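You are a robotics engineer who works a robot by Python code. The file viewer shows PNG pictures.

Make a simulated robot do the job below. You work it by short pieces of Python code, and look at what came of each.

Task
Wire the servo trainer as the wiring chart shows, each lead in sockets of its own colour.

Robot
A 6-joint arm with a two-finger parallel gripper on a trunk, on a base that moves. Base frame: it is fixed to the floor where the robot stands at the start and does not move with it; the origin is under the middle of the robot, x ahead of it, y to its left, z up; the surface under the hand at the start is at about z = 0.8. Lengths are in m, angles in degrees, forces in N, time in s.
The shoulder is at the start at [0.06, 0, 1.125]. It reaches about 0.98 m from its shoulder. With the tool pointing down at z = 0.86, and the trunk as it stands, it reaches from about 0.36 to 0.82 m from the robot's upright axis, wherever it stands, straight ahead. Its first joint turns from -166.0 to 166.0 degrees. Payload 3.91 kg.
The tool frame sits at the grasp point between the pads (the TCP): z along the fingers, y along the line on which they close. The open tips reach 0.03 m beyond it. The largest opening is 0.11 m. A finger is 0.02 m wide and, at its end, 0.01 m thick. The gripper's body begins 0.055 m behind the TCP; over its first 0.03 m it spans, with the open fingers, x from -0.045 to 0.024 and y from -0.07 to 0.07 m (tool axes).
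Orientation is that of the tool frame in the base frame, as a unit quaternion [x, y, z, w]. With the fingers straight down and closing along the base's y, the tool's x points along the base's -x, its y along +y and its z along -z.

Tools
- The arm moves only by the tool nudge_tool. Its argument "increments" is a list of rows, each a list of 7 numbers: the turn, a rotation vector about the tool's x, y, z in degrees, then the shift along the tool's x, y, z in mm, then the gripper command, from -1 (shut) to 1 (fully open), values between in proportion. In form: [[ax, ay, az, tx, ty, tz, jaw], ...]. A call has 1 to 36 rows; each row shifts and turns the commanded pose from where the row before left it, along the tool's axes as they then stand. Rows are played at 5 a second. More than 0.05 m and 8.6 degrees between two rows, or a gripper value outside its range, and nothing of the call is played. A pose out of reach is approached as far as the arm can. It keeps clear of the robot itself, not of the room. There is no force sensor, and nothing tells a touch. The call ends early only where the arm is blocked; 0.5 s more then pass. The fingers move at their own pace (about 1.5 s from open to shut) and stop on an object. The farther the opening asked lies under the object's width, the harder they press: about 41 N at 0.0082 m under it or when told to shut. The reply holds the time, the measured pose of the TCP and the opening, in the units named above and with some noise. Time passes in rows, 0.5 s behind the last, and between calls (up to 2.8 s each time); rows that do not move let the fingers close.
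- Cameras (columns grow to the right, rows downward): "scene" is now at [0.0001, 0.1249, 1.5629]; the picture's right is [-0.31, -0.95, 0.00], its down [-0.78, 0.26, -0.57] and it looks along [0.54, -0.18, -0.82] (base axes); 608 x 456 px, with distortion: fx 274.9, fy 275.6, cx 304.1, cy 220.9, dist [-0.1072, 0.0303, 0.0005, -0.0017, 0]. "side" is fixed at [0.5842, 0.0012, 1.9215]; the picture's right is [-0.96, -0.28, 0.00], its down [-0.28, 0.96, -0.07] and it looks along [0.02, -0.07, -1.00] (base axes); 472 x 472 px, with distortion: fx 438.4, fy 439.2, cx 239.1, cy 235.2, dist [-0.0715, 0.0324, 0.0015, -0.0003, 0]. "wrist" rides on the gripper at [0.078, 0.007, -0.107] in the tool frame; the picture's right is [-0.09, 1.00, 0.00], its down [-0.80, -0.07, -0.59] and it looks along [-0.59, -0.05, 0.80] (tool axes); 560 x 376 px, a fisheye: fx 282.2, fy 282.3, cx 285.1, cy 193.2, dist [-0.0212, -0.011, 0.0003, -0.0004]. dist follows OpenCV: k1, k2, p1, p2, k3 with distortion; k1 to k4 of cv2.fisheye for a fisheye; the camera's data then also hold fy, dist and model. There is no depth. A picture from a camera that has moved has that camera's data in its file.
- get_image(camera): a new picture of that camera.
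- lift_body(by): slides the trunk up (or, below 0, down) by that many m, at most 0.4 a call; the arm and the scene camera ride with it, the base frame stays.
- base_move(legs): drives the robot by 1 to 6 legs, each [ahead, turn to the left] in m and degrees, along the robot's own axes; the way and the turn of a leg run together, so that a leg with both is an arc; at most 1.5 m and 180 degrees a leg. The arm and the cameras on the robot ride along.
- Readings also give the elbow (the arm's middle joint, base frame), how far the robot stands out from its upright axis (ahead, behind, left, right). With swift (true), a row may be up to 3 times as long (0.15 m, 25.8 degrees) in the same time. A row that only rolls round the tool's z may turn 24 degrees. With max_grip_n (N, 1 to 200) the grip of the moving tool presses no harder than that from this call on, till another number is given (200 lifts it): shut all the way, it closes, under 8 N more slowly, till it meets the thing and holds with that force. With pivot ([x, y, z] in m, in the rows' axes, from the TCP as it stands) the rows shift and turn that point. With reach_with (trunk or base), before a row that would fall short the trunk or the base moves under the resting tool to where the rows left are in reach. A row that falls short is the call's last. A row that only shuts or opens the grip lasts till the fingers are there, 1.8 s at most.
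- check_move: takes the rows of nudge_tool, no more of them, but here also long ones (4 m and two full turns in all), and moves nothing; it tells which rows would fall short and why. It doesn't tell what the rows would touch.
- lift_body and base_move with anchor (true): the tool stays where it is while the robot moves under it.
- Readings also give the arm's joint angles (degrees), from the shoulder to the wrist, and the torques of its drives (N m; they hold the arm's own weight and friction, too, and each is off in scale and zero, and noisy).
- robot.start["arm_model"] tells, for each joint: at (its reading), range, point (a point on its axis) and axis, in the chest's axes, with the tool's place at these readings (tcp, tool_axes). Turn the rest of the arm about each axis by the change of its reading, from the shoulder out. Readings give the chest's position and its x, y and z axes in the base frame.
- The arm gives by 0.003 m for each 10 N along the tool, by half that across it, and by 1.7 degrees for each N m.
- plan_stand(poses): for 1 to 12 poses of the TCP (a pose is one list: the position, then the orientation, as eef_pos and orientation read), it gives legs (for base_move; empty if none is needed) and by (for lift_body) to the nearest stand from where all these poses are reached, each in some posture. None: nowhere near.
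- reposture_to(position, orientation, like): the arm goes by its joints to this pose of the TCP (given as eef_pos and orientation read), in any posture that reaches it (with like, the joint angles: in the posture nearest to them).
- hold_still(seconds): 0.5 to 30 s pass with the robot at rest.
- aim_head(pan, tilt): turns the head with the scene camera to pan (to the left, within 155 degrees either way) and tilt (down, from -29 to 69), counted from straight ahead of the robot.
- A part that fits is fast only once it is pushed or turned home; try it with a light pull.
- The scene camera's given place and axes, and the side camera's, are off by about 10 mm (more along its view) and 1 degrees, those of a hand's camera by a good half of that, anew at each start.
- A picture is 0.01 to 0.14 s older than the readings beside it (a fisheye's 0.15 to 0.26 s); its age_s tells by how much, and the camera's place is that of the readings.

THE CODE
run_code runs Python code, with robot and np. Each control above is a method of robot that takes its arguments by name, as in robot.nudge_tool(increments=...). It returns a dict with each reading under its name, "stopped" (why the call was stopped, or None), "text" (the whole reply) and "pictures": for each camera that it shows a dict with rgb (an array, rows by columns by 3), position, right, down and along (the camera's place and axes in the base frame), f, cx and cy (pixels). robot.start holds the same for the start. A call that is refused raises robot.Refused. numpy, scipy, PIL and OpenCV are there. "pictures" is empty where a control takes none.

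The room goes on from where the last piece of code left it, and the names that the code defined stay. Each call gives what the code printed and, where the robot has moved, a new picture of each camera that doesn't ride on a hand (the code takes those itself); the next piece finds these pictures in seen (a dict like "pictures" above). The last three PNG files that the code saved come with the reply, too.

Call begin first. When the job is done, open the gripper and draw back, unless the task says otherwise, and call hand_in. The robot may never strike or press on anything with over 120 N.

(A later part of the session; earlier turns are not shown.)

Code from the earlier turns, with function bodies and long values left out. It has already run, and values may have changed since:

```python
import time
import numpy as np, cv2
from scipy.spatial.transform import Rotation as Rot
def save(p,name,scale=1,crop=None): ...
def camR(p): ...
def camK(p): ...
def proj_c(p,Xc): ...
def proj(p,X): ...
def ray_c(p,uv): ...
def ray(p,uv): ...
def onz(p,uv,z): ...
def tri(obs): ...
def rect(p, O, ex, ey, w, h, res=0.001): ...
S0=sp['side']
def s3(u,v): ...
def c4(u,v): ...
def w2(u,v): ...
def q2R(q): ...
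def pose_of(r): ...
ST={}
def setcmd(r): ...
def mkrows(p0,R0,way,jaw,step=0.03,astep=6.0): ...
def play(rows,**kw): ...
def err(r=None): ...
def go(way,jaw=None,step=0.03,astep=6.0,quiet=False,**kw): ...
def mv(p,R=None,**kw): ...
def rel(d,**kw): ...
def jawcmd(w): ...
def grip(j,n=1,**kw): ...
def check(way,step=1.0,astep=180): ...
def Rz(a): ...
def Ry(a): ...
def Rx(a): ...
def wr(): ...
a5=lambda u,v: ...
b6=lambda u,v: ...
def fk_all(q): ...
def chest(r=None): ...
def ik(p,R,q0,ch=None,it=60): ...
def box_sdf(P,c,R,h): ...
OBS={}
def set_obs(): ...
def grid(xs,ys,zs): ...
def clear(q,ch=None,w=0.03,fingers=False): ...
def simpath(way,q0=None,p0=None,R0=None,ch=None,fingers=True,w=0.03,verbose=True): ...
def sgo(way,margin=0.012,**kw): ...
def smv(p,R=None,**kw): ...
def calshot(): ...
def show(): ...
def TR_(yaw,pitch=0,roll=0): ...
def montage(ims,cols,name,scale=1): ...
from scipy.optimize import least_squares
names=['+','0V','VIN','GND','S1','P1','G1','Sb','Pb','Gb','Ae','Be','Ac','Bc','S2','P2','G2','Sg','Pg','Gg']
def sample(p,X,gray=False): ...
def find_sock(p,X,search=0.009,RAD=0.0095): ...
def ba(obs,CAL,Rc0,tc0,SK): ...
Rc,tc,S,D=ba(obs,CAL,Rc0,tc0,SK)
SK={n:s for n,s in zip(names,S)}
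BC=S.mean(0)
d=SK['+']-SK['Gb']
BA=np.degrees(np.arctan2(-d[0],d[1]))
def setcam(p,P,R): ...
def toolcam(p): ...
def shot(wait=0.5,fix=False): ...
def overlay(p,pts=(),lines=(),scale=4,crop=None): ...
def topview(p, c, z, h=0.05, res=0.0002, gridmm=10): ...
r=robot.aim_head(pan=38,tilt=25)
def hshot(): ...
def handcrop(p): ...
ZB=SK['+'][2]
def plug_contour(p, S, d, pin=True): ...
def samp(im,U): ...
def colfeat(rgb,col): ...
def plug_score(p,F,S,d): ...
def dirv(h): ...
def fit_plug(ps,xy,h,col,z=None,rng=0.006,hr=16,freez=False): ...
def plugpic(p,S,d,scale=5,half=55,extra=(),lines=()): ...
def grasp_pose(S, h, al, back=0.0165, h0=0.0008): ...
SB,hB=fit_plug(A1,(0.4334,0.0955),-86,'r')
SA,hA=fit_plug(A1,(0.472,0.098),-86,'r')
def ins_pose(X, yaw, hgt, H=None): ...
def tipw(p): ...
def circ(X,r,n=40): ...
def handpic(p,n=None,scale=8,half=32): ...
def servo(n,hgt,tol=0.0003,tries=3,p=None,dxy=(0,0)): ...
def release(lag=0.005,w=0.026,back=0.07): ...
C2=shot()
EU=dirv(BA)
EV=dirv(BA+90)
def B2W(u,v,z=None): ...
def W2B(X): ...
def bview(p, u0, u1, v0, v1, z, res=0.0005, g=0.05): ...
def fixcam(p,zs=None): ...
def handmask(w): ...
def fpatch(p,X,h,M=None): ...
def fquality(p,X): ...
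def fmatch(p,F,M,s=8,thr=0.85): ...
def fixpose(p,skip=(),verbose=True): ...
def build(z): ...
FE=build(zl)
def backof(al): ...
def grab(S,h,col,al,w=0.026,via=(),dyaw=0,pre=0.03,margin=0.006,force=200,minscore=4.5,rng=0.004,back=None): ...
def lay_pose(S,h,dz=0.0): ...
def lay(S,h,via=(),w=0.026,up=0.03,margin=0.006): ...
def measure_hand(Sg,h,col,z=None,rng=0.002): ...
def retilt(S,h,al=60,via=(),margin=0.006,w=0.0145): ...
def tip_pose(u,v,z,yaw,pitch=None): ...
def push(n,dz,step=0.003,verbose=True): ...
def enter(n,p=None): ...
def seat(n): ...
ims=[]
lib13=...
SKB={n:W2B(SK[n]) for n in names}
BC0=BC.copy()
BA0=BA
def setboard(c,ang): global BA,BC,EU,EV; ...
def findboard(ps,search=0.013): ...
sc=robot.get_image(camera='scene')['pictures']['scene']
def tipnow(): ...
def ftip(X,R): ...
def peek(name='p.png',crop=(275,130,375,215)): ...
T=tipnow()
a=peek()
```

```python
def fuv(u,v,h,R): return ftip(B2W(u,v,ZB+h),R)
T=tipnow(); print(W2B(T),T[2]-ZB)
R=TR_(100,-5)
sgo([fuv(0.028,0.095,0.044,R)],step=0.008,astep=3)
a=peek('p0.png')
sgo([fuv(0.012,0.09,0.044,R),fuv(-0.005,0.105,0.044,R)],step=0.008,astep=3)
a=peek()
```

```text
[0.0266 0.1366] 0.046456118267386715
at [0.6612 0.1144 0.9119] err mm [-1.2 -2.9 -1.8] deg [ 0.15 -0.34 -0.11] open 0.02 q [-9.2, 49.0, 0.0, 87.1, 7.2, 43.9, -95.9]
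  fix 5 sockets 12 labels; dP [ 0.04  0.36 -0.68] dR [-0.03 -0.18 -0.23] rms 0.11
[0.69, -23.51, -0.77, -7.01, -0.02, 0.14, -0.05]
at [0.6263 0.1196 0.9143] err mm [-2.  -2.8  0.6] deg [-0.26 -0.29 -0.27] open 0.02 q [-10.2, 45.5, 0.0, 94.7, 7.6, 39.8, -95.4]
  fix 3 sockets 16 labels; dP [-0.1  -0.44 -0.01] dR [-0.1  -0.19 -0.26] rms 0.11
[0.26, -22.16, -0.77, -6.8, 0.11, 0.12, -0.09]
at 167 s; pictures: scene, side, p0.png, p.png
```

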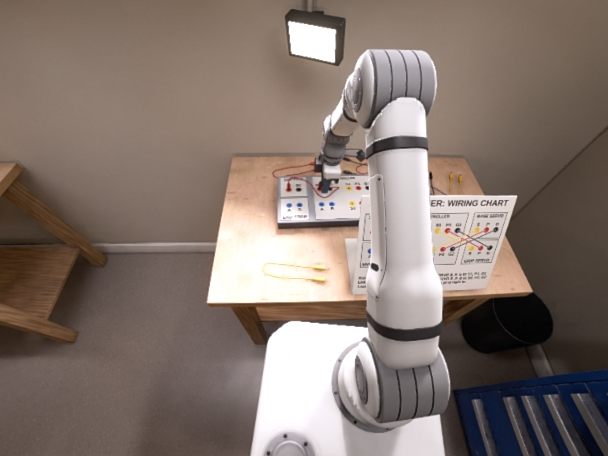

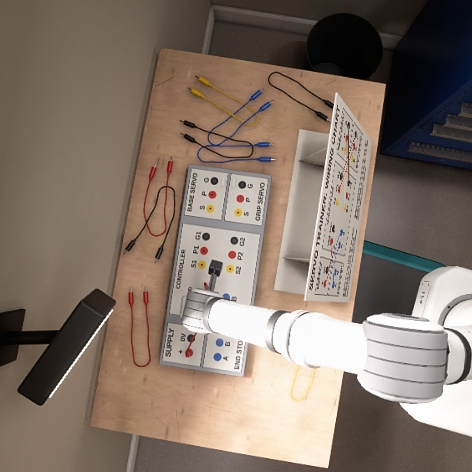

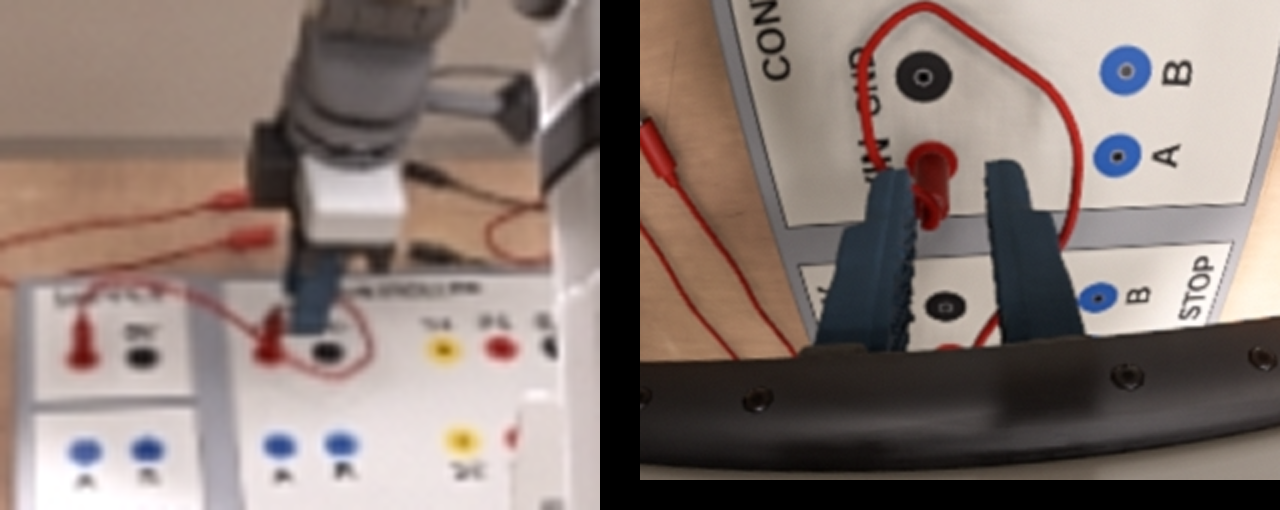

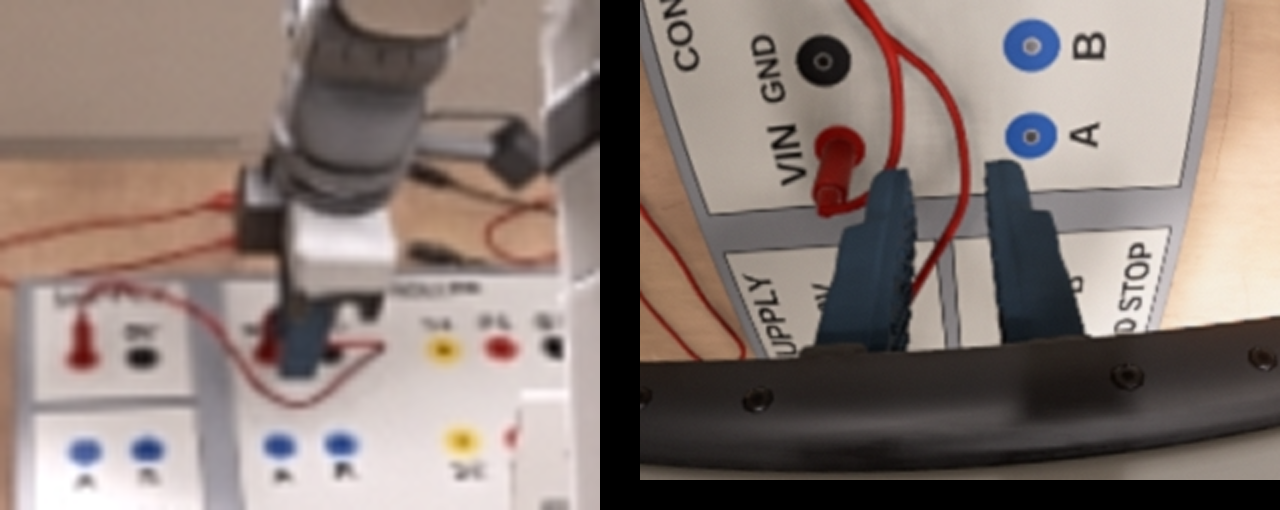

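```python
rel([0,0,0.025],step=0.008,quiet=True); a=shot(); print(a['r']['joint torques'])
rel([0,0,0.03],step=0.01,quiet=True); b=shot(); print(b['r']['joint torques'])
smv(*fuv(-0.09,0.15,0.09,TR_(50,-10)))
c=shot(); findboard([a,b,c]); fixpose(c)
DN=np.array([0,0,-1.])
montage([b,c],2,'w.png',1.5)
```

```text
[0.53, -22.71, -0.93, -6.82, 0.02, 0.12, -0.07]
[0.82, -21.82, -0.8, -7.46, 0.04, 0.14, -0.08]
at [0.5327 0.1508 0.959 ] err mm [-1.2 -2.4 -0.4] deg [ 0.07 -0.1  -0.01] open 0.02 q [-15.4, 30.2, 0.0, 116.9, 13.4, 25.1, -46.2]
board from 17 rms 0.34 shift mm [ 7.2 -1.4 -0. ] turn -1.54
  fix 11 sockets 22 labels; dP [ 0.34 -0.01 -0.26] dR [-0.    0.13  0.1 ] rms 0.11
at 173 s; pictures: scene, side, w.png
```

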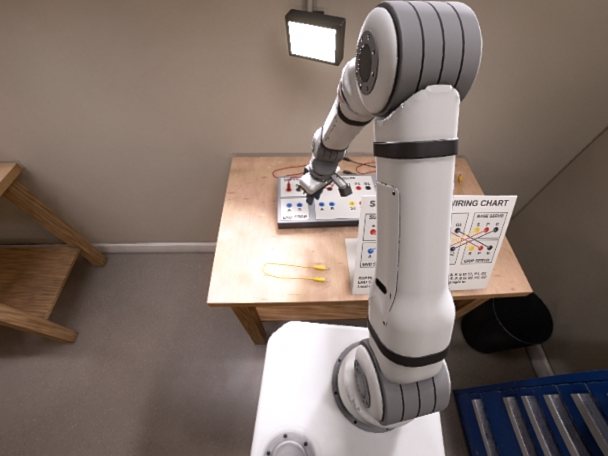

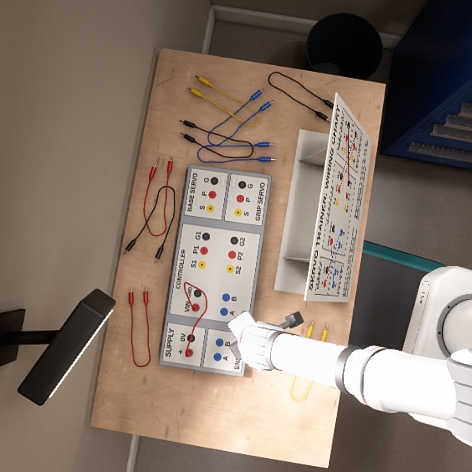

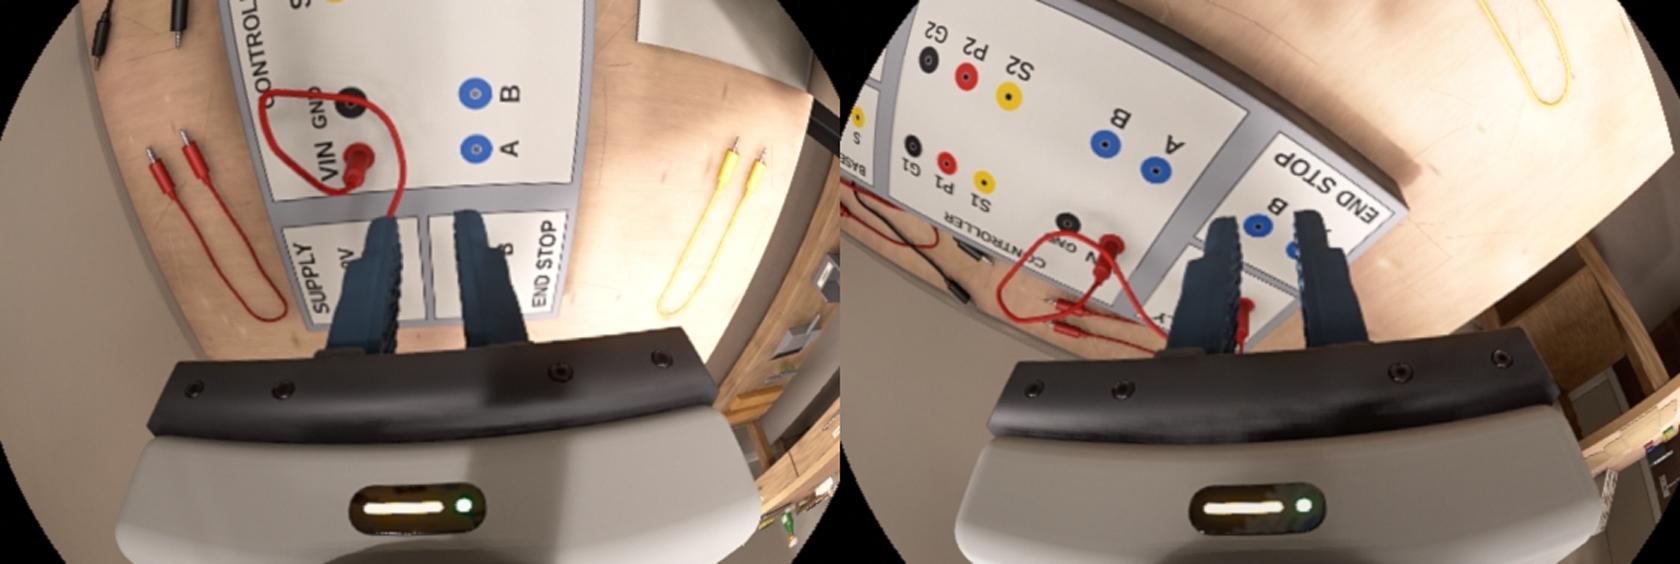

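```python
COL={n:('r' if n in('+','VIN','P1','P2','Pb','Pg') else 'k' if n in('0V','GND','G1','G2','Gb','Gg') else 'y' if n[0]=='S' else 'b') for n in names}
def seated(p,n):
    F=colfeat(p['rgb'],COL[n]); zs=np.arange(-0.004,0.0121,0.0002); sc=[]
    for z in zs:
        U,N,k=plug_contour(p,SK[n]+[0,0,z],DN,False); m=k==2
        g=(samp(F,U[m]-0.8*N[m])-samp(F,U[m]+0.8*N[m]))[:,0]; sc.append(np.median(g))
    return round(zs[int(np.argmax(sc))]*1000,1),round(float(max(sc)),1)
smv(*fuv(-0.05,0.165,0.07,TR_(20,-35)))
d=shot(fix=True)
print(seated(b,'VIN'),seated(c,'VIN'),seated(d,'VIN'),seated(d,'+'),'before',seated(C2,'+'))
montage([plugpic(d,SK['VIN'],DN,5,45),plugpic(d,SK['+'],DN,5,45),cv2.resize(d['rgb'],None,fx=1.2,fy=1.2)],3,'p.png')
```

```text
IK fail at way 0 6 7 [ -18.   32.    0.  126.  164.   10. -172.]
  sim ok False maxjump 63.2 q [ -19.   33.    0.  128.  164.   16. -172.] [(0.01, 'cam', 'chart', 0), (0.021, 'wrist', 'chart', 0), (0.038, 'fore', 'chart', 0), (0.047, 'flange', 'chart', 0)]
Traceback (most recent call last):
  File "code32", line 9, in <module>
    smv(*fuv(-0.05,0.165,0.07,TR_(20,-35)))
    ~~~^^^^^^^^^^^^^^^^^^^^^^^^^^^^^^^^^^^^
RuntimeError: path refused False [(0.01, 'cam', 'chart', 0)] 63.24787441442648
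at 173 s; pictures: none, as the robot has not moved
```

```python
smv(*fuv(-0.0,0.30,0.07,TR_(75,-20)))
d=shot(fix=True)
print(seated(b,'VIN'),seated(c,'VIN'),seated(d,'VIN'),seated(d,'+'),'before',seated(C2,'+'))
montage([plugpic(c,SK['VIN'],DN,5,45),plugpic(d,SK['+'],DN,5,45),cv2.resize(d['rgb'],None,fx=1.2,fy=1.2)],3,'p.png')
```

```text
at [0.5995 0.3062 0.9395] err mm [-1.3 -2.7  1.5] deg [-0.34  0.29  0.03] open 0.02 q [-24.7, 43.9, 0.0, 95.4, 30.0, 31.5, -74.8]
  fix 0 sockets 2 labels; dP [-1.12 -0.19 -0.13] dR [-0.03  0.03 -0.14] rms 0.01
(np.float64(0.6), 31.2) (np.float64(0.0), 43.5) (np.float64(4.0), 3.7) (np.float64(-1.2), 26.8) before (np.float64(-2.4), 1.8)
at 175 s; pictures: scene, side
```

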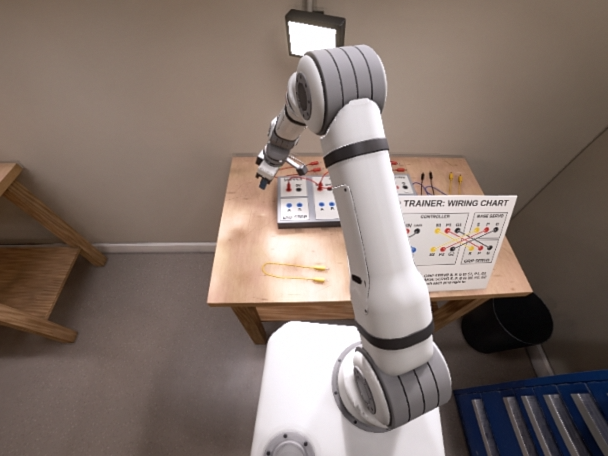

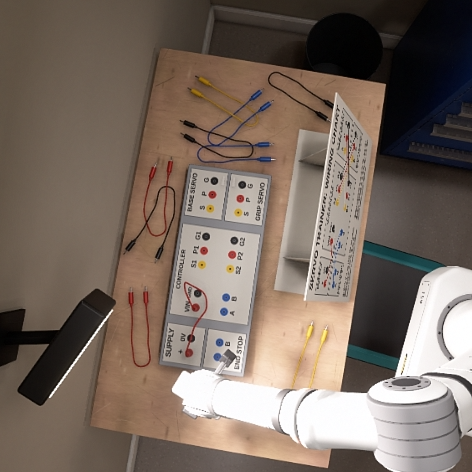

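View /workdir/runs/start0/p.png

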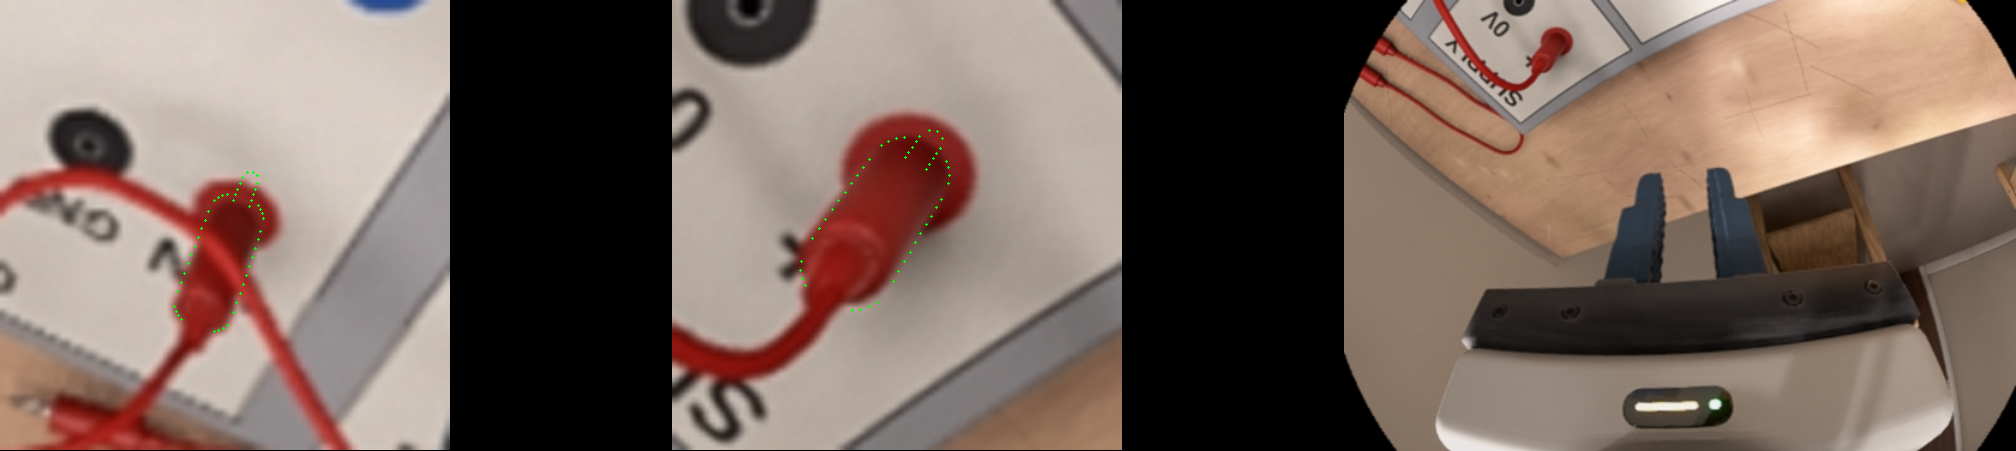

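```python
sgo([fuv(-0.1,0.36,0.12,TR_(75,0)),(np.array([0.33,0.40,1.05]),TR_(60,0))])
sd=robot.get_image(camera='side')['pictures']['side']
# correct the overhead camera with the first picture (board still in its first place) and known plugs
SK0={n:s for n,s in zip(names,S)} if S.shape==(20,3) else None
sp3={'+':(341,976),'0V':(346,932),'VIN':(356,839),'GND':(361,796),'S1':(372,711),'P1':(377,668),'G1':(382,626),'Sb':(392,541),'Pb':(397,499),'Gb':(402,457),'Ae':(426,986),'Be':(431,942),'Ac':(442,850),'Bc':(446,806),'S2':(456,720),'P2':(461,677),'G2':(466,635),'Sg':(476,550),'Pg':(481,509),'Gg':(485,467)}
X=np.array([SK0[n] for n in sp3]+[SB-0.014*dirv(hB),SA-0.014*dirv(hA)]); U=np.array([s3(*sp3[n]) for n in sp3]+[s3(627,880),s3(584,870)])
def adj(p,x):
    q=dict(p); q['position']=S0['position']+x[:3]; M=Rot.from_rotvec(x[3:]).as_matrix()@camR(S0); q['right'],q['down'],q['along']=M.T; return q
s=least_squares(lambda x:np.r_[((proj(adj(S0,x),X)-U)/0.3).ravel(),x[:3]/0.012,x[3:]/0.02],np.zeros(6),x_scale=1e-3); XS=s.x; print(XS,np.abs(proj(adj(S0,XS),X)-U).max())
def side(): return adj(robot.get_image(camera='side')['pictures']['side'],XS)
sd=side()
save(bview(sd,-0.40,0.32,-0.62,0.50,0.803,0.0007),'a.png')
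print(err())
```

```text
at [0.3285 0.3988 1.0482] err mm [-1.5 -1.2 -1.8] deg [-0.41  0.03  0.16] open 0.02 q [-56.2, 22.3, 0.0, 111.2, -0.3, 46.8, -3.8]
[-0.0029  0.0043 -0.0064  0.0064 -0.0084  0.0065] 0.29768917610863355
(array([-1.5, -1.2, -1.8]), array([-0.4125,  0.0266,  0.1581]))
at 177 s; pictures: scene, side, a.png
```

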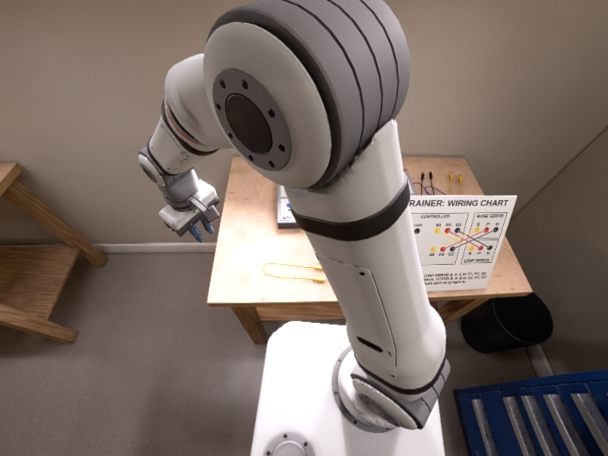

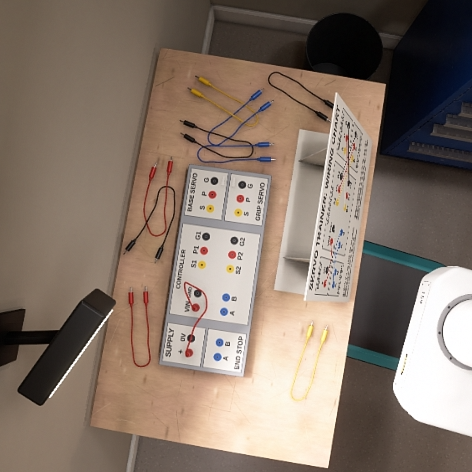

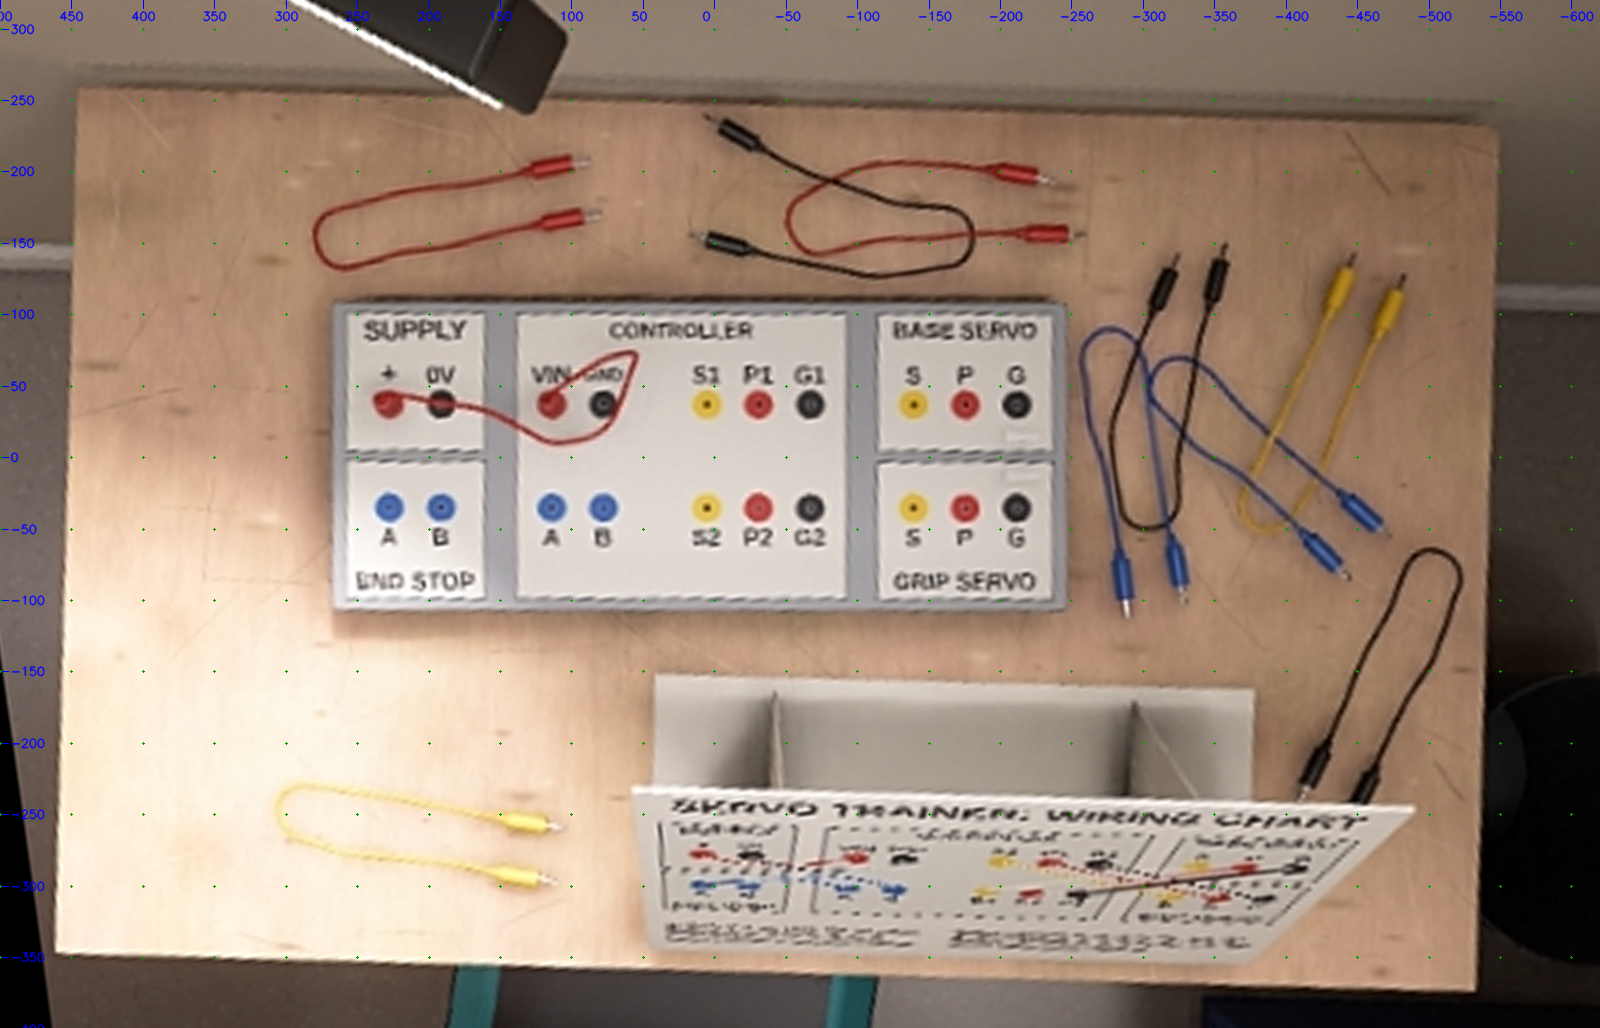

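```python
OBS['wall']=(np.array([0.907+0.5,0,1.0]),Rz(6.7),np.array([0.5,3,3]))
_montage=montage
def montage(ims,cols,name,scale=1):
    ims=[i['rgb'] if isinstance(i,dict) else i for i in ims]
    rows=[]
    for k in range(0,len(ims),cols):
        r=ims[k:k+cols]; h=max(i.shape[0] for i in r)
        rows.append(np.concatenate([np.pad(i,((0,h-i.shape[0]),(0,0),(0,0))) for i in r],1))
    w=max(r.shape[1] for r in rows)
    M=np.concatenate([np.pad(r,((0,0),(0,w-r.shape[1]),(0,0))) for r in rows],0)
    save(M,name,min(scale,1800/max(M.shape[:2])))
sgo([fuv(-0.05,0.30,0.16,TR_(60,0)),fuv(0.02,0.1,0.16,TR_(10,0)),fuv(0.03,-0.1,0.14,TR_(-30,0)),fuv(0.16,-0.17,0.05,TR_(-70,0))])
e1=shot(fix=True)
sgo([fuv(0.10,-0.3,0.08,TR_(-30,0)),fuv(0.08,-0.35,0.03,TR_(8,0))])
e2=shot(fix=True)
save(bview(e1,0.1,0.26,-0.27,0.03,0.803,0.00025),'a.png')
save(bview(e2,-0.13,0.16,-0.50,-0.23,0.803,0.0003),'b.png')
```

```text
IK fail at way 3 9 9 [ 9. 90.  0.  2.  0. 90. 61.]
  sim ok False maxjump 27.1 q [ 9. 90.  0.  2.  0. 90. 61.] [(-0.058, 'upper', 'chart', 3), (-0.038, 'fore', 'chart', 3), (0.031, 'wrist', 'wall', 3), (0.035, 'body', 'wall', 3)]
Traceback (most recent call last):
  File "code35", line 13, in <module>
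    sgo([fuv(-0.05,0.30,0.16,TR_(60,0)),fuv(0.02,0.1,0.16,TR_(10,0)),fuv(0.03,-0.1,0.14,TR_(-30,0)),fuv(0.16,-0.17,0.05,TR_(-70,0))])
    ~~~^^^^^^^^^^^^^^^^^^^^^^^^^^^^^^^^^^^^^^^^^^^^^^^^^^^^^^^^^^^^^^^^^^^^^^^^^^^^^^^^^^^^^^^^^^^^^^^^^^^^^^^^^^^^^^^^^^^^^^^^^^^^^^
RuntimeError: path refused False [(-0.058, 'upper', 'chart', 3), (-0.038, 'fore', 'chart', 3)] 27.117311566397465
at 177 s; pictures: none, as the robot has not moved
```

```python
def ik_seeds(P,R,ch):
    cp,cR=ch; W=cR.T@(P-0.205*R[:,2]-cp); q1=-np.degrees(np.arctan2(W[1],W[0]-0.06))
    out=[]
    for q5,q6 in((0,50),(60,60),(-60,60)):
        q=np.array([q1,50,0,85,q5,q6,0.]); p_,R_,_,_=fk_all(q)
        x=R_.T@cR.T@R[:,0]; q[6]=np.clip(np.degrees(np.arctan2(x[1],x[0])),-170,170)
        q,ok=ik(P,R,q,ch,40)
        if ok and q[5]>0: return q,True
    return q,False
def feas(P,R,ch=None,ign=(('body','table'),)):
    ch=ch or chest(); q,ok=ik_seeds(P,R,ch)
    if not ok: return None
    c=[x for x in clear(q,ch) if (x[1],x[2]) not in ign][0]
    return c,q
def fmap(pts,al,ch=None,hs=range(0,360,30)):
    print('heading(b)  ',' '.join('%5d'%h for h in hs))
    for u,v in pts:
        row=[]
        for h in hs:
            f=feas(*grasp_pose(B2W(u,v,0.806),BA+h,al),ch)
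            row.append('    .' if f is None else '%4d%s'%(round(f[0][0]*1000),f[0][2][0]))
        print('%5.2f %5.2f '%(u,v),' '.join(row))
t0=time.time()
pts=[(0.178,0.25),(0.178,0.1),(0.178,-0.05),(0.178,-0.2),(0.1,-0.3),(0.1,-0.38),(0,-0.3),(0,-0.38),(-0.1,-0.3),(-0.1,-0.4),(0.05,0.33),(-0.05,0.33),(-0.18,0.3),(-0.18,0.12)]
print('slant 58'); fmap(pts,58)
cp,cR=chest()
print('steep 20'); fmap([(0.155,-0.01),(0.16,-0.23),(0.2,-0.2),(0.12,-0.33),(0.12,-0.45),(-0.09,-0.3),(-0.05,-0.44),(-0.07,-0.5)],15)
print(time.time()-t0)
print(ST['last']['text'])
```

```text
slant 58
heading(b)       0    30    60    90   120   150   180   210   240   270   300   330
 0.18  0.25   -18b  -18b   -6b     .     .     .     .     .     .     .     .   -6b
 0.18  0.10      .  -18b   -6b     .     .     .     .     .     .     .   -6b  -18b
 0.18 -0.05   -18b  -18b  -18c     .     .     .     .     .     .     .   -6b  -18b
 0.18 -0.20   -18b   -6b     .     .     .     .     .     .     .     .   -6b  -18b
 0.10 -0.30   -24c  -32c     .     .     .     .     .     .     .  -18b  -18b     .
 0.10 -0.38   -39c  -52c     .     .     .     .     .     .     .  -24c    5b     .
 0.00 -0.30   -69g  -55c  -50c     .     .     .     .     .  -18b  -18b  -18b     .
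 0.00 -0.38   -53c  -36c     .     .     .     .     .     .  -53c    5b  -12c     .
-0.10 -0.30   -61g  -48c  -21c     .     .     .     .  -13b  -18b  -18b  -65g     .
-0.10 -0.40   -33c   35c     .     .     .     .     .     .   20b   -7c  -66g  -66g
 0.05  0.33    12b     .  -18b  -18b  -18c     .     .     .     .     .   62t   60t
-0.05  0.33    34b     .  -14b  -18b  -18b   -6b     .     .     .   69t   62t   60t
-0.18  0.30    60t     .   -8c  -15c   -6b  -18b   -6b   34b   60t   60t   60t   60t
-0.18  0.12      .  -12c  -68g  -66g   -6b  -18b  -18b  -18b   -6b   16b   60t   50c
steep 20
heading(b)       0    30    60    90   120   150   180   210   240   270   300   330
 0.15 -0.01    36w   30w   39b    6c     .     .     .     .     .   35c   39b   35w
 0.16 -0.23    23w  -13c     .     .     .     .     .     .     .     .   16c   23w
 0.20 -0.20   -30c     .     .     .     .     .     .     .     .     .     .  -20c
 0.12 -0.33    24c     .     .     .     .     .     .     .     .     .   16c     .
 0.12 -0.45      .     .     .     .     .     .     .     .     .     .     .     .
-0.09 -0.30   -29c  -21c   -6c   15c   34c   45g   39b   39b   39b   23c   -2c  -20c
-0.05 -0.44    -7c   -7c  -14c     .     .     .     .   12c   38c   33c   17c    2c
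-0.07 -0.50    -8c  -12c     .     .     .     .     .     .   13c   14c   -1c  -13c
20.25476384162903
time_s: 177.5
eef_pos: [0.3285, 0.3988, 1.0482]
orientation: [-0.501, 0.865, -0.003, -0.002]
opening: 0.02
joint angles: [-56.2, 22.3, 0.0, 111.2, -0.3, 46.8, -3.8]
joint torques: [0.97, -16.84, -0.87, -7.47, 0.02, 0.22, -0.09]
elbow: [0.1651, 0.1533, 1.4838]
joints allow a turn about the tool's z of: [170.0, -160.0]
trunk travel left (down, up): [-0.55, 0.06]
robot x, y, heading: [0.001, -0.0027, -0.1]
stands out: [0.389, 0.26, 0.459, 0.263]
chest position: [0.001, -0.0003, 1.126]
chest axes: [[1.0, 0.0, -0.0003], [0.0, 1.0, -0.0002], [0.0003, 0.0002, 1.0]]
head pan, tilt: [5.0, 55.0]
at 177 s; pictures: none, as the robot has not moved
```

```python
sgo([(np.array([0.22,0.55,1.0]),TR_(90,0)),(np.array([0.17,0.58,0.88]),TR_(90,70))])
g1=shot()
save(g1['rgb'],'w.png',2)
r=robot.aim_head(pan=-10,tilt=62); ST['last']=r
```

```text
IK fail at way 1 10 12 [-81.  90.   0.  19. -10. 115. -11.]
  sim ok False maxjump 20.6 q [-82.  99.   0.   5. -11. 115. -12.] [(0.159, 'fing', 'table', 1), (0.177, 'upper', 'table', 1), (0.196, 'fore', 'table', 1), (0.227, 'body', 'table', 1)]
Traceback (most recent call last):
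  File "code37", line 2, in <module>
    sgo([(np.array([0.22,0.55,1.0]),TR_(90,0)),(np.array([0.17,0.58,0.88]),TR_(90,70))])
    ~~~^^^^^^^^^^^^^^^^^^^^^^^^^^^^^^^^^^^^^^^^^^^^^^^^^^^^^^^^^^^^^^^^^^^^^^^^^^^^^^^^^
RuntimeError: path refused False [] 20.553699533265256
at 177 s; pictures: none, as the robot has not moved
```

```python
sgo([(np.array([0.2,0.46,1.0]),TR_(90,0)),(np.array([0.15,0.42,0.82]),TR_(90,48))])
g1=shot()
save(g1['rgb'],'w.png',2)
r=robot.aim_head(pan=-10,tilt=62); ST['last']=r
```

```text
at [0.1511 0.418  0.8183] err mm [ 1.1 -2.  -1.7] deg [-0.24 -0.26  0.21] open 0.02 q [-81.1, 63.8, 0.0, 89.1, -7.1, 75.1, -4.0]
at 182 s; pictures: scene, side, w.png
```

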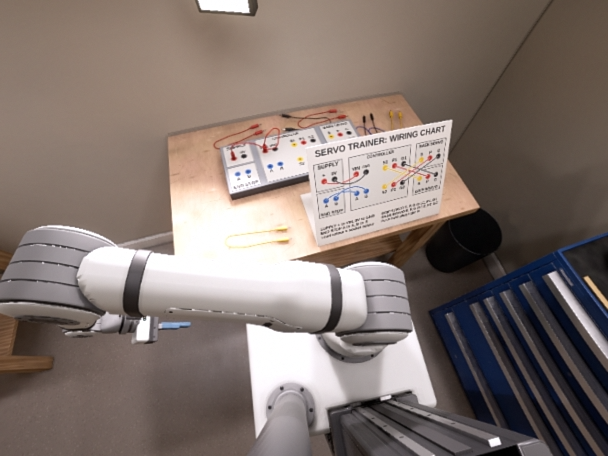

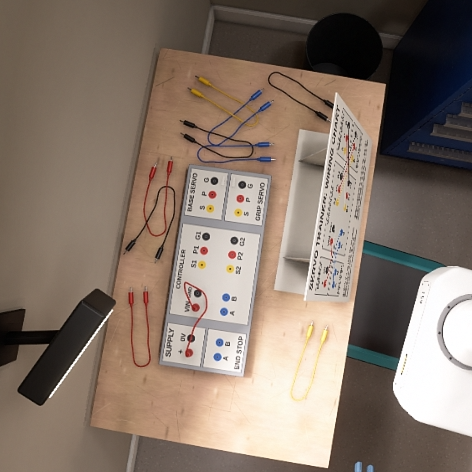

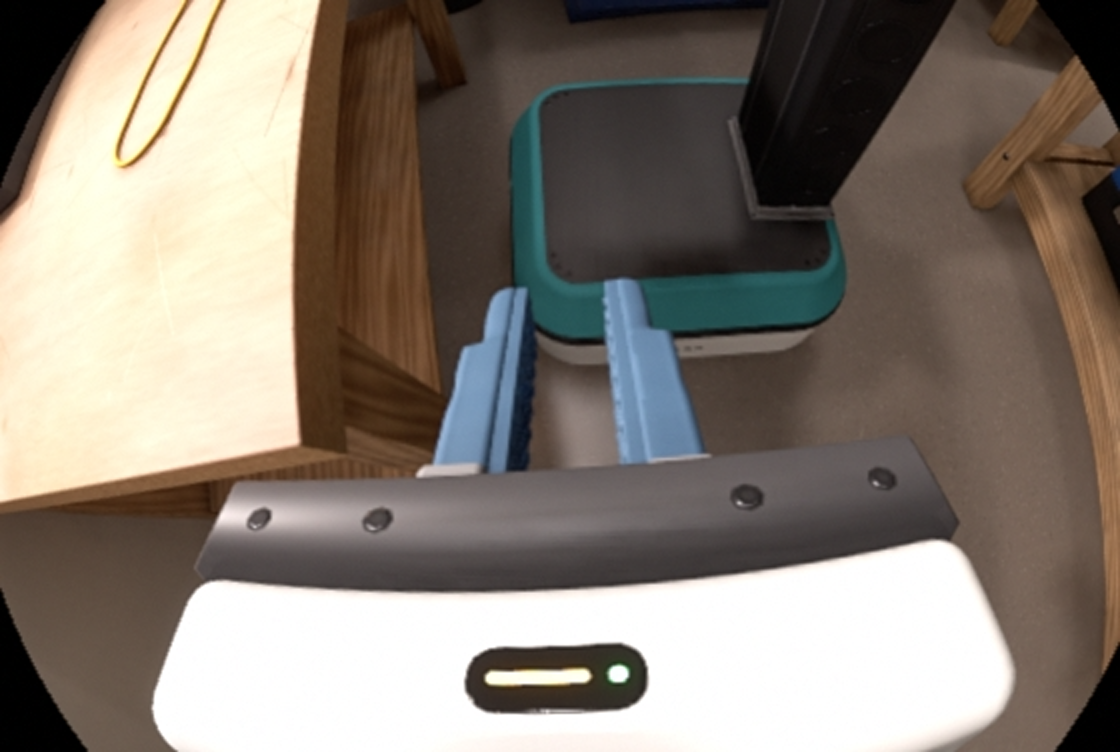

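```python
sgo([(np.array([0.15,0.42,0.66]),TR_(90,55))]); g2=shot()
sgo([(np.array([0.15,0.36,0.80]),TR_(90,62)),(np.array([0.15,0.30,0.83]),TR_(90,80))]); g3=shot()
save(g2['rgb'],'a.png',2); save(g3['rgb'],'b.png',2)
```

```text
at [0.1491 0.4175 0.659 ] err mm [-0.9 -2.5 -1. ] deg [-0.16 -0.07  0.04] open 0.02 q [-81.3, 88.8, 0.0, 66.1, -7.3, 80.1, -3.7]
at [0.1496 0.2973 0.8306] err mm [-0.4 -2.7  0.6] deg [0.1  0.1  0.12] open 0.02 q [-79.9, 71.0, 0.0, 96.4, -10.0, 92.3, -2.4]
at 187 s; pictures: scene, side, a.png, b.png
```

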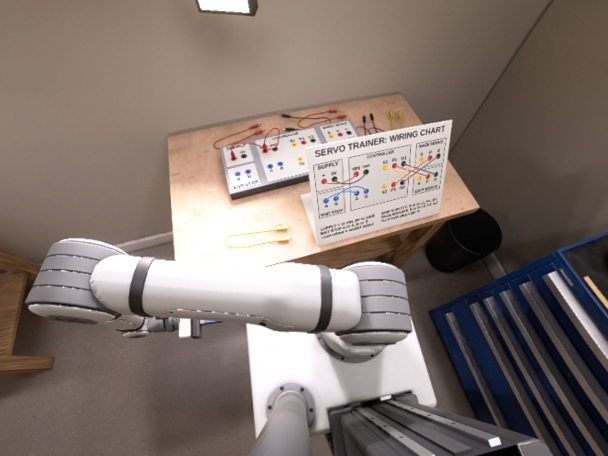

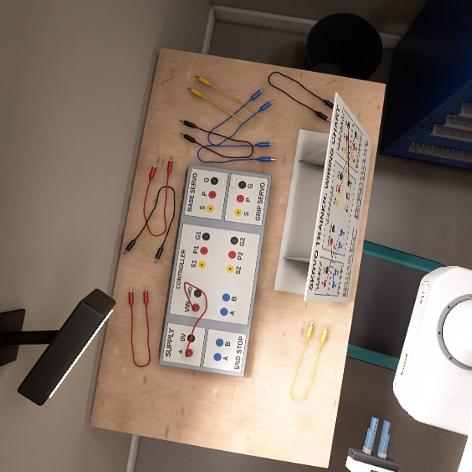

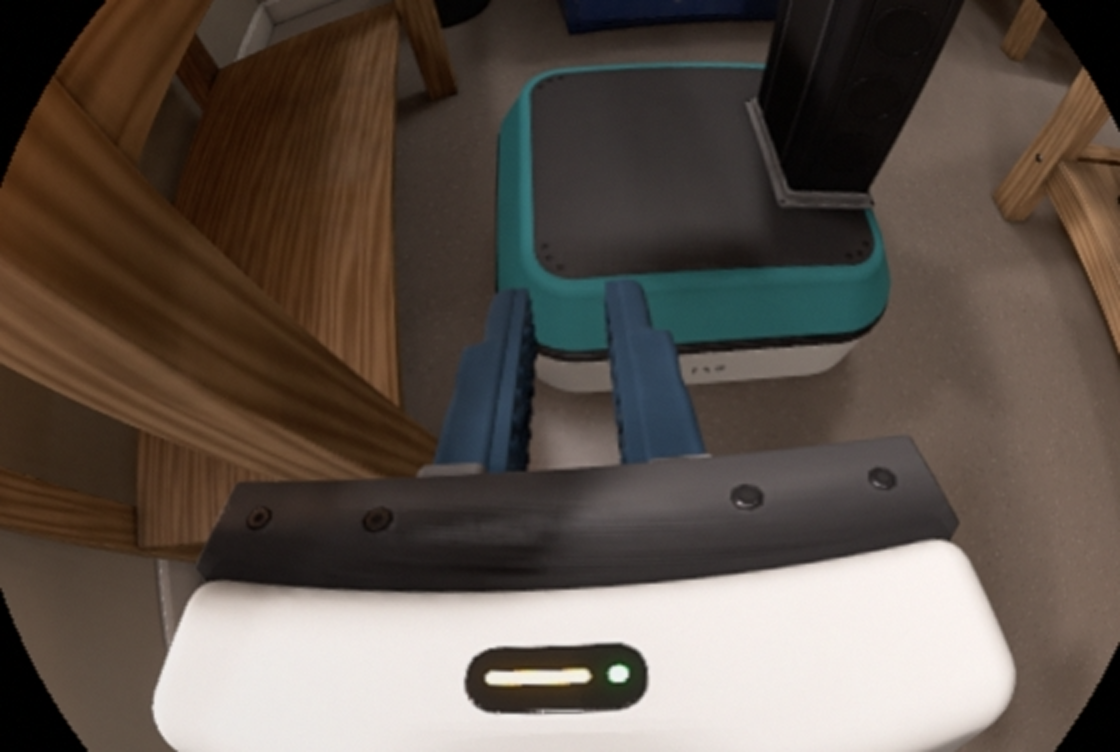

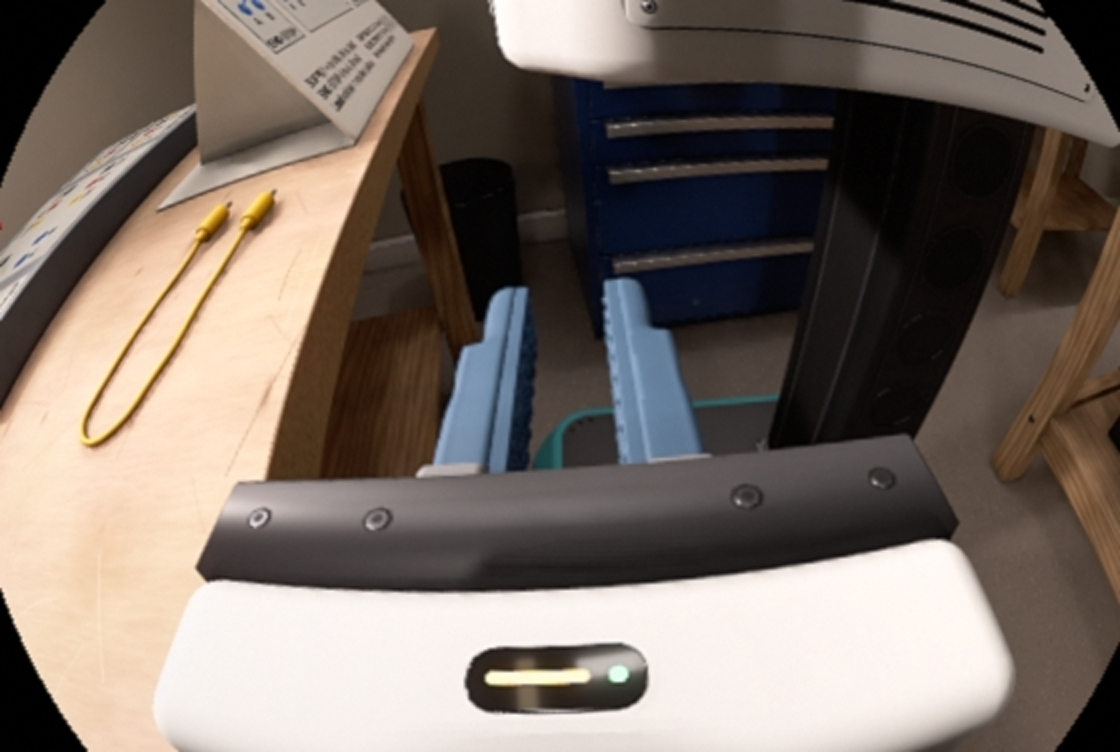

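```python
print('base screw',tri([(g1,w2(553,256)),(g2,w2(543,246))]))
print('shelf corner',tri([(g1,w2(412,12)),(g2,w2(398,14)),(g3,w2(437,309))]))
print('leg foot',onz(g2,[w2(455,93),w2(430,99)],0),onz(g1,[w2(465,85)],0))
for z in(0.15,0.2,0.25): print(z,onz(g2,[w2(397,100),w2(395,250),w2(400,400)],z).round(3).tolist(),onz(g1,[w2(415,100),w2(422,250),w2(438,385)],z).round(3).tolist())
for z in (0.1,0.2): print('base front',onz(g2,[w2(498,150),w2(497,270)],z).round(3).tolist())
print('cabinet',onz(g3,[w2(600,335),w2(795,310)],0).round(3).tolist())
sd=side()
for z in(0.9,0.95): print('platform',onz(sd,[(392,385),(420,280),(432,268),(402,410)],z).round(3).tolist())
for y in(0.15,0.17,0.2):
    d=ray(g3,[w2(497,20),w2(510,62),w2(800,85)]); print(y,(g3['position']+d*((y-g3['position'][1])/d[:,1])[:,None]).round(3).tolist())
sgo([(np.array([0.15,0.40,0.85]),TR_(90,55)),(np.array([0.2,0.44,1.0]),TR_(90,10)),(np.array([0.33,0.36,1.15]),TR_(60,0))])
```

```text
base screw (array([0.1873, 0.1429, 0.2911]), [array([-0.3,  0.1]), array([ 0.3, -0.1])])
shelf corner (array([ 0.4745, -0.5565,  0.187 ]), [array([-1.9, -1.4]), array([ 0.5, -0.5]), array([1.3, 2.3])])
leg foot [[ 0.3896 -0.4703  0.    ]
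 [ 0.4445 -0.4642  0.    ]] [[ 0.3826 -0.4566  0.    ]]
0.15 [[0.45, -0.302, 0.15], [0.413, 0.029, 0.15], [0.39, 0.253, 0.15]] [[0.444, -0.296, 0.15], [0.41, 0.041, 0.15], [0.382, 0.269, 0.15]]
0.2 [[0.426, -0.242, 0.2], [0.392, 0.063, 0.2], [0.371, 0.27, 0.2]] [[0.425, -0.25, 0.2], [0.394, 0.066, 0.2], [0.367, 0.28, 0.2]]
0.25 [[0.402, -0.182, 0.25], [0.371, 0.097, 0.25], [0.351, 0.287, 0.25]] [[0.407, -0.203, 0.25], [0.377, 0.092, 0.25], [0.352, 0.292, 0.25]]
base front [[0.274, -0.184, 0.1], [0.273, 0.052, 0.1]]
base front [[0.255, -0.089, 0.2], [0.254, 0.112, 0.2]]
cabinet [[0.126, -0.652, -0.0], [-0.4, -0.701, 0.0]]
platform [[0.177, 0.169, 0.9], [0.179, -0.08, 0.9], [0.159, -0.115, 0.9], [0.139, 0.217, 0.9]]
platform [[0.197, 0.161, 0.95], [0.198, -0.076, 0.95], [0.179, -0.109, 0.95], [0.161, 0.207, 0.95]]
0.15 [[0.172, 0.15, 0.892], [0.169, 0.15, 0.872], [0.037, 0.15, 0.857]]
0.17 [[0.169, 0.17, 0.895], [0.167, 0.17, 0.876], [0.046, 0.17, 0.863]]
0.2 [[0.166, 0.2, 0.9], [0.163, 0.2, 0.883], [0.059, 0.2, 0.871]]
at [0.3295 0.3615 1.1497] err mm [-0.5  1.5 -0.3] deg [-0.21  0.14  0.  ] open 0.02 q [-53.2, 10.8, 0.0, 109.8, 0.0, 59.7, -6.8]
at 192 s; pictures: scene, side
```

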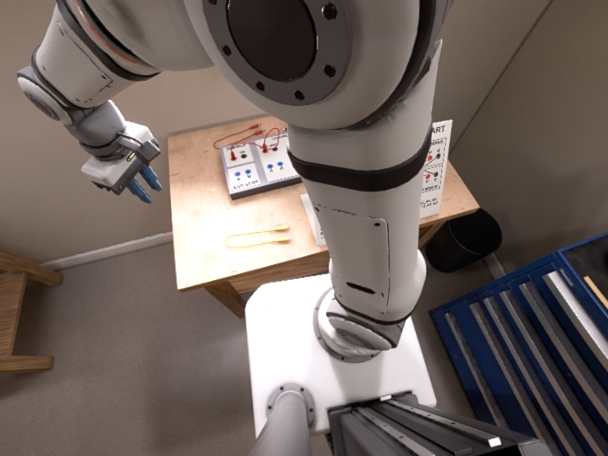

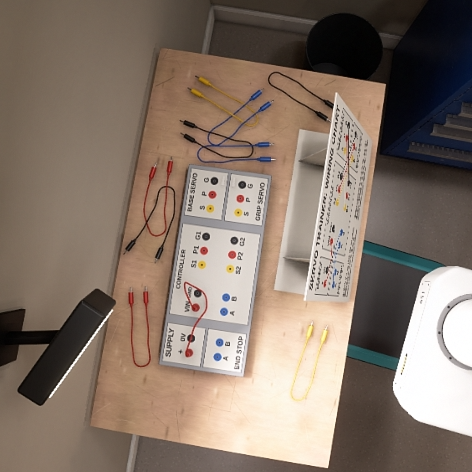

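```python
ch2=(np.array([0.125,-0.11,1.125]),Rz(6.7))
pts=[(0.178,0.25),(0.178,0.1),(0.178,-0.05),(0.178,-0.2),(0.15,-0.33),(0.1,-0.3),(0.1,-0.40),(0,-0.3),(0,-0.40),(-0.1,-0.3),(-0.1,-0.45),(0.05,0.33),(-0.05,0.33),(-0.18,0.3),(-0.18,0.12)]
print('slant 58'); fmap(pts,58,ch2)
print('steep 15'); fmap([(0.155,-0.01),(0.16,-0.23),(0.2,-0.2),(0.12,-0.33),(0.12,-0.45),(-0.09,-0.3),(-0.05,-0.44),(-0.07,-0.5),(-0.22,-0.42)],15,ch2)
ST['H']=(np.array([0.0026,0.00025,0.0414]),np.array([0.497,0,0.868]))
print('insert; lean direction in board frame'); hs=range(0,360,30); print('    ',' '.join('%9d'%h for h in hs))
for n in ['0V','GND','Ae','Bc','S1','S2','G2','Sg','Gg','Gb']:
    row=[]
    for h in hs:
        f=feas(*ins_pose(SK[n],BA+h+180,-0.014),ch2)
        row.append('        .' if f is None else '%4d%s/%3d'%(round(f[0][0]*1000),f[0][2][0],f[1][5]))
    print('%4s'%n,' '.join(row))
```

```text
slant 58
heading(b)       0    30    60    90   120   150   180   210   240   270   300   330
 0.18  0.25   -18b     .   -6b    3w     .     .     .     .     .     .   36b   -6b
 0.18  0.10   -18b  -18b   -6b   -3w     .     .     .     .     .     .   -6b  -18b
 0.18 -0.05      .  -18b   -6b   -8w     .     .     .     .     .    6w   -6b  -18b
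 0.18 -0.20   -18b   -6b   15b  -55c     .     .     .     .     .    0w   -6b  -18b
 0.15 -0.33    33b   56c   14c     .     .     .     .     .  -74w   -4b   -8b     .
 0.10 -0.30     3b   29c   59c  -43c     .     .     .     .  -26w  -18b  -18b     .
 0.10 -0.40     8c   27c    2c     .     .     .     .     .  -28w   10b   20b     .
 0.00 -0.30   -63g  -40c   14c   45c  -20c     .  -31c  -13b  -18b  -18b  -18b     .
 0.00 -0.40   -54c   16c   43c  -40c     .     .     .   -2w   20b   10b   12g     .
-0.10 -0.30   -60g  -48c    5c   23c   54c   36c    3b  -13b  -18b  -18b  -61g     .
-0.10 -0.45    -8c   60t   65t   12c     .     .   -1c   50c   31b   15g  -63g  -64c
 0.05  0.33    11b     .  -18b  -18b  -14b     .     .     .     .     .   62t   60t
-0.05  0.33    34b   -1b  -14b  -18b  -18b   -6b  -20c     .     .   69t   62t   60t
-0.18  0.30    60t   60t     .    2c   -6b  -18b   -6b   34b   60t   60t   60t   60t
-0.18  0.12      .     .     .  -59g   -6b  -18b  -18b  -18b   -6b   17b   60t   50c
steep 15
heading(b)       0    30    60    90   120   150   180   210   240   270   300   330
 0.15 -0.01    36w   30w   39b   29w   -2w  -23w  -32w  -24w   -1w   31w   39b   35w
 0.16 -0.23    23w   17w   29w   13w  -18w  -40w  -46w  -33w   -8w   25w   36w   23w
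 0.20 -0.20   -16w  -22w  -10w  -24w  -56w  -78w  -84w  -72w  -47w  -14w   -3w  -16w
 0.12 -0.33    52b   54w   66w   48w   16w   -6w  -11w    1w   29w   48b   48b   42b
 0.12 -0.45    56w   50w   49c   -2c     .     .     .   -6w   21w   56w   69w     .
-0.09 -0.30   -19c  -14c    9c   41c   59g   45g   39b   39b   39b   41b    5c     .
-0.05 -0.44    20c   39c   59c   76c   91c  104c  112c  111c   97c   74c   45c   25c
-0.07 -0.50    40c   61c   76c   83c   87c   91c   96c   93c   79c   56c   31c   23c
-0.22 -0.42   -11c   -3c   12c    3c   -3c   -5c  -11c  -23c  -46c  -58c     .  -37c
insert; lean direction in board frame
             0        30        60        90       120       150       180       210       240       270       300       330
  0V   39l/ 76         .   70l/ 74   73b/ 61   73b/ 45   63b/ 29   64b/ 16         .   63b/ 19   63b/ 34   63b/ 51   46l/ 66
 GND   37w/ 72   46l/ 72   63b/ 65   63b/ 52   63b/ 37   63b/ 24   41c/ 17   48c/ 17   63b/ 24   63b/ 38   63b/ 53   52w/ 65
  Ae   64b/ 68         .   73b/ 69   78b/ 59   73b/ 45   73b/ 31   73b/ 20         .   42c/ 19   63b/ 29   63b/ 43   63b/ 57
  Bc   64b/ 63         .   63b/ 57   63b/ 47   63b/ 34   22c/ 25         .         .   18c/ 25   63b/ 33   63b/ 45   63b/ 56
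  S1         .   48l/ 69   63b/ 60   64b/ 47   63b/ 33   45c/ 21         .   49c/ 19   63b/ 27   63b/ 41   63b/ 55   49w/ 66
  S2         .   63b/ 60   63b/ 53   63b/ 42   35c/ 31  -21c/ 25         .         .   20c/ 27   63b/ 36   63b/ 48   63b/ 57
  G2         .   63b/ 58   63b/ 50   63b/ 38   16c/ 28         .         .  -16c/ 26   23c/ 29   63b/ 39   63b/ 50   63b/ 59
  Sg         .   63b/ 57   63b/ 47   63b/ 35   19c/ 26         .         .  -15c/ 25   25c/ 32   73b/ 43   65b/ 54   63b/ 61
  Gg   64b/ 63   63b/ 56   63b/ 45   63b/ 33   21c/ 24         .         .  -14c/ 26   27c/ 35   80b/ 48   73b/ 59         .
  Gb   29w/ 73   46w/ 65   63b/ 52   63b/ 37   63b/ 23   54c/ 16   47c/ 16   53c/ 24   73b/ 38   80b/ 53   73b/ 66   38w/ 73
at 192 s; pictures: none, as the robot has not moved
```

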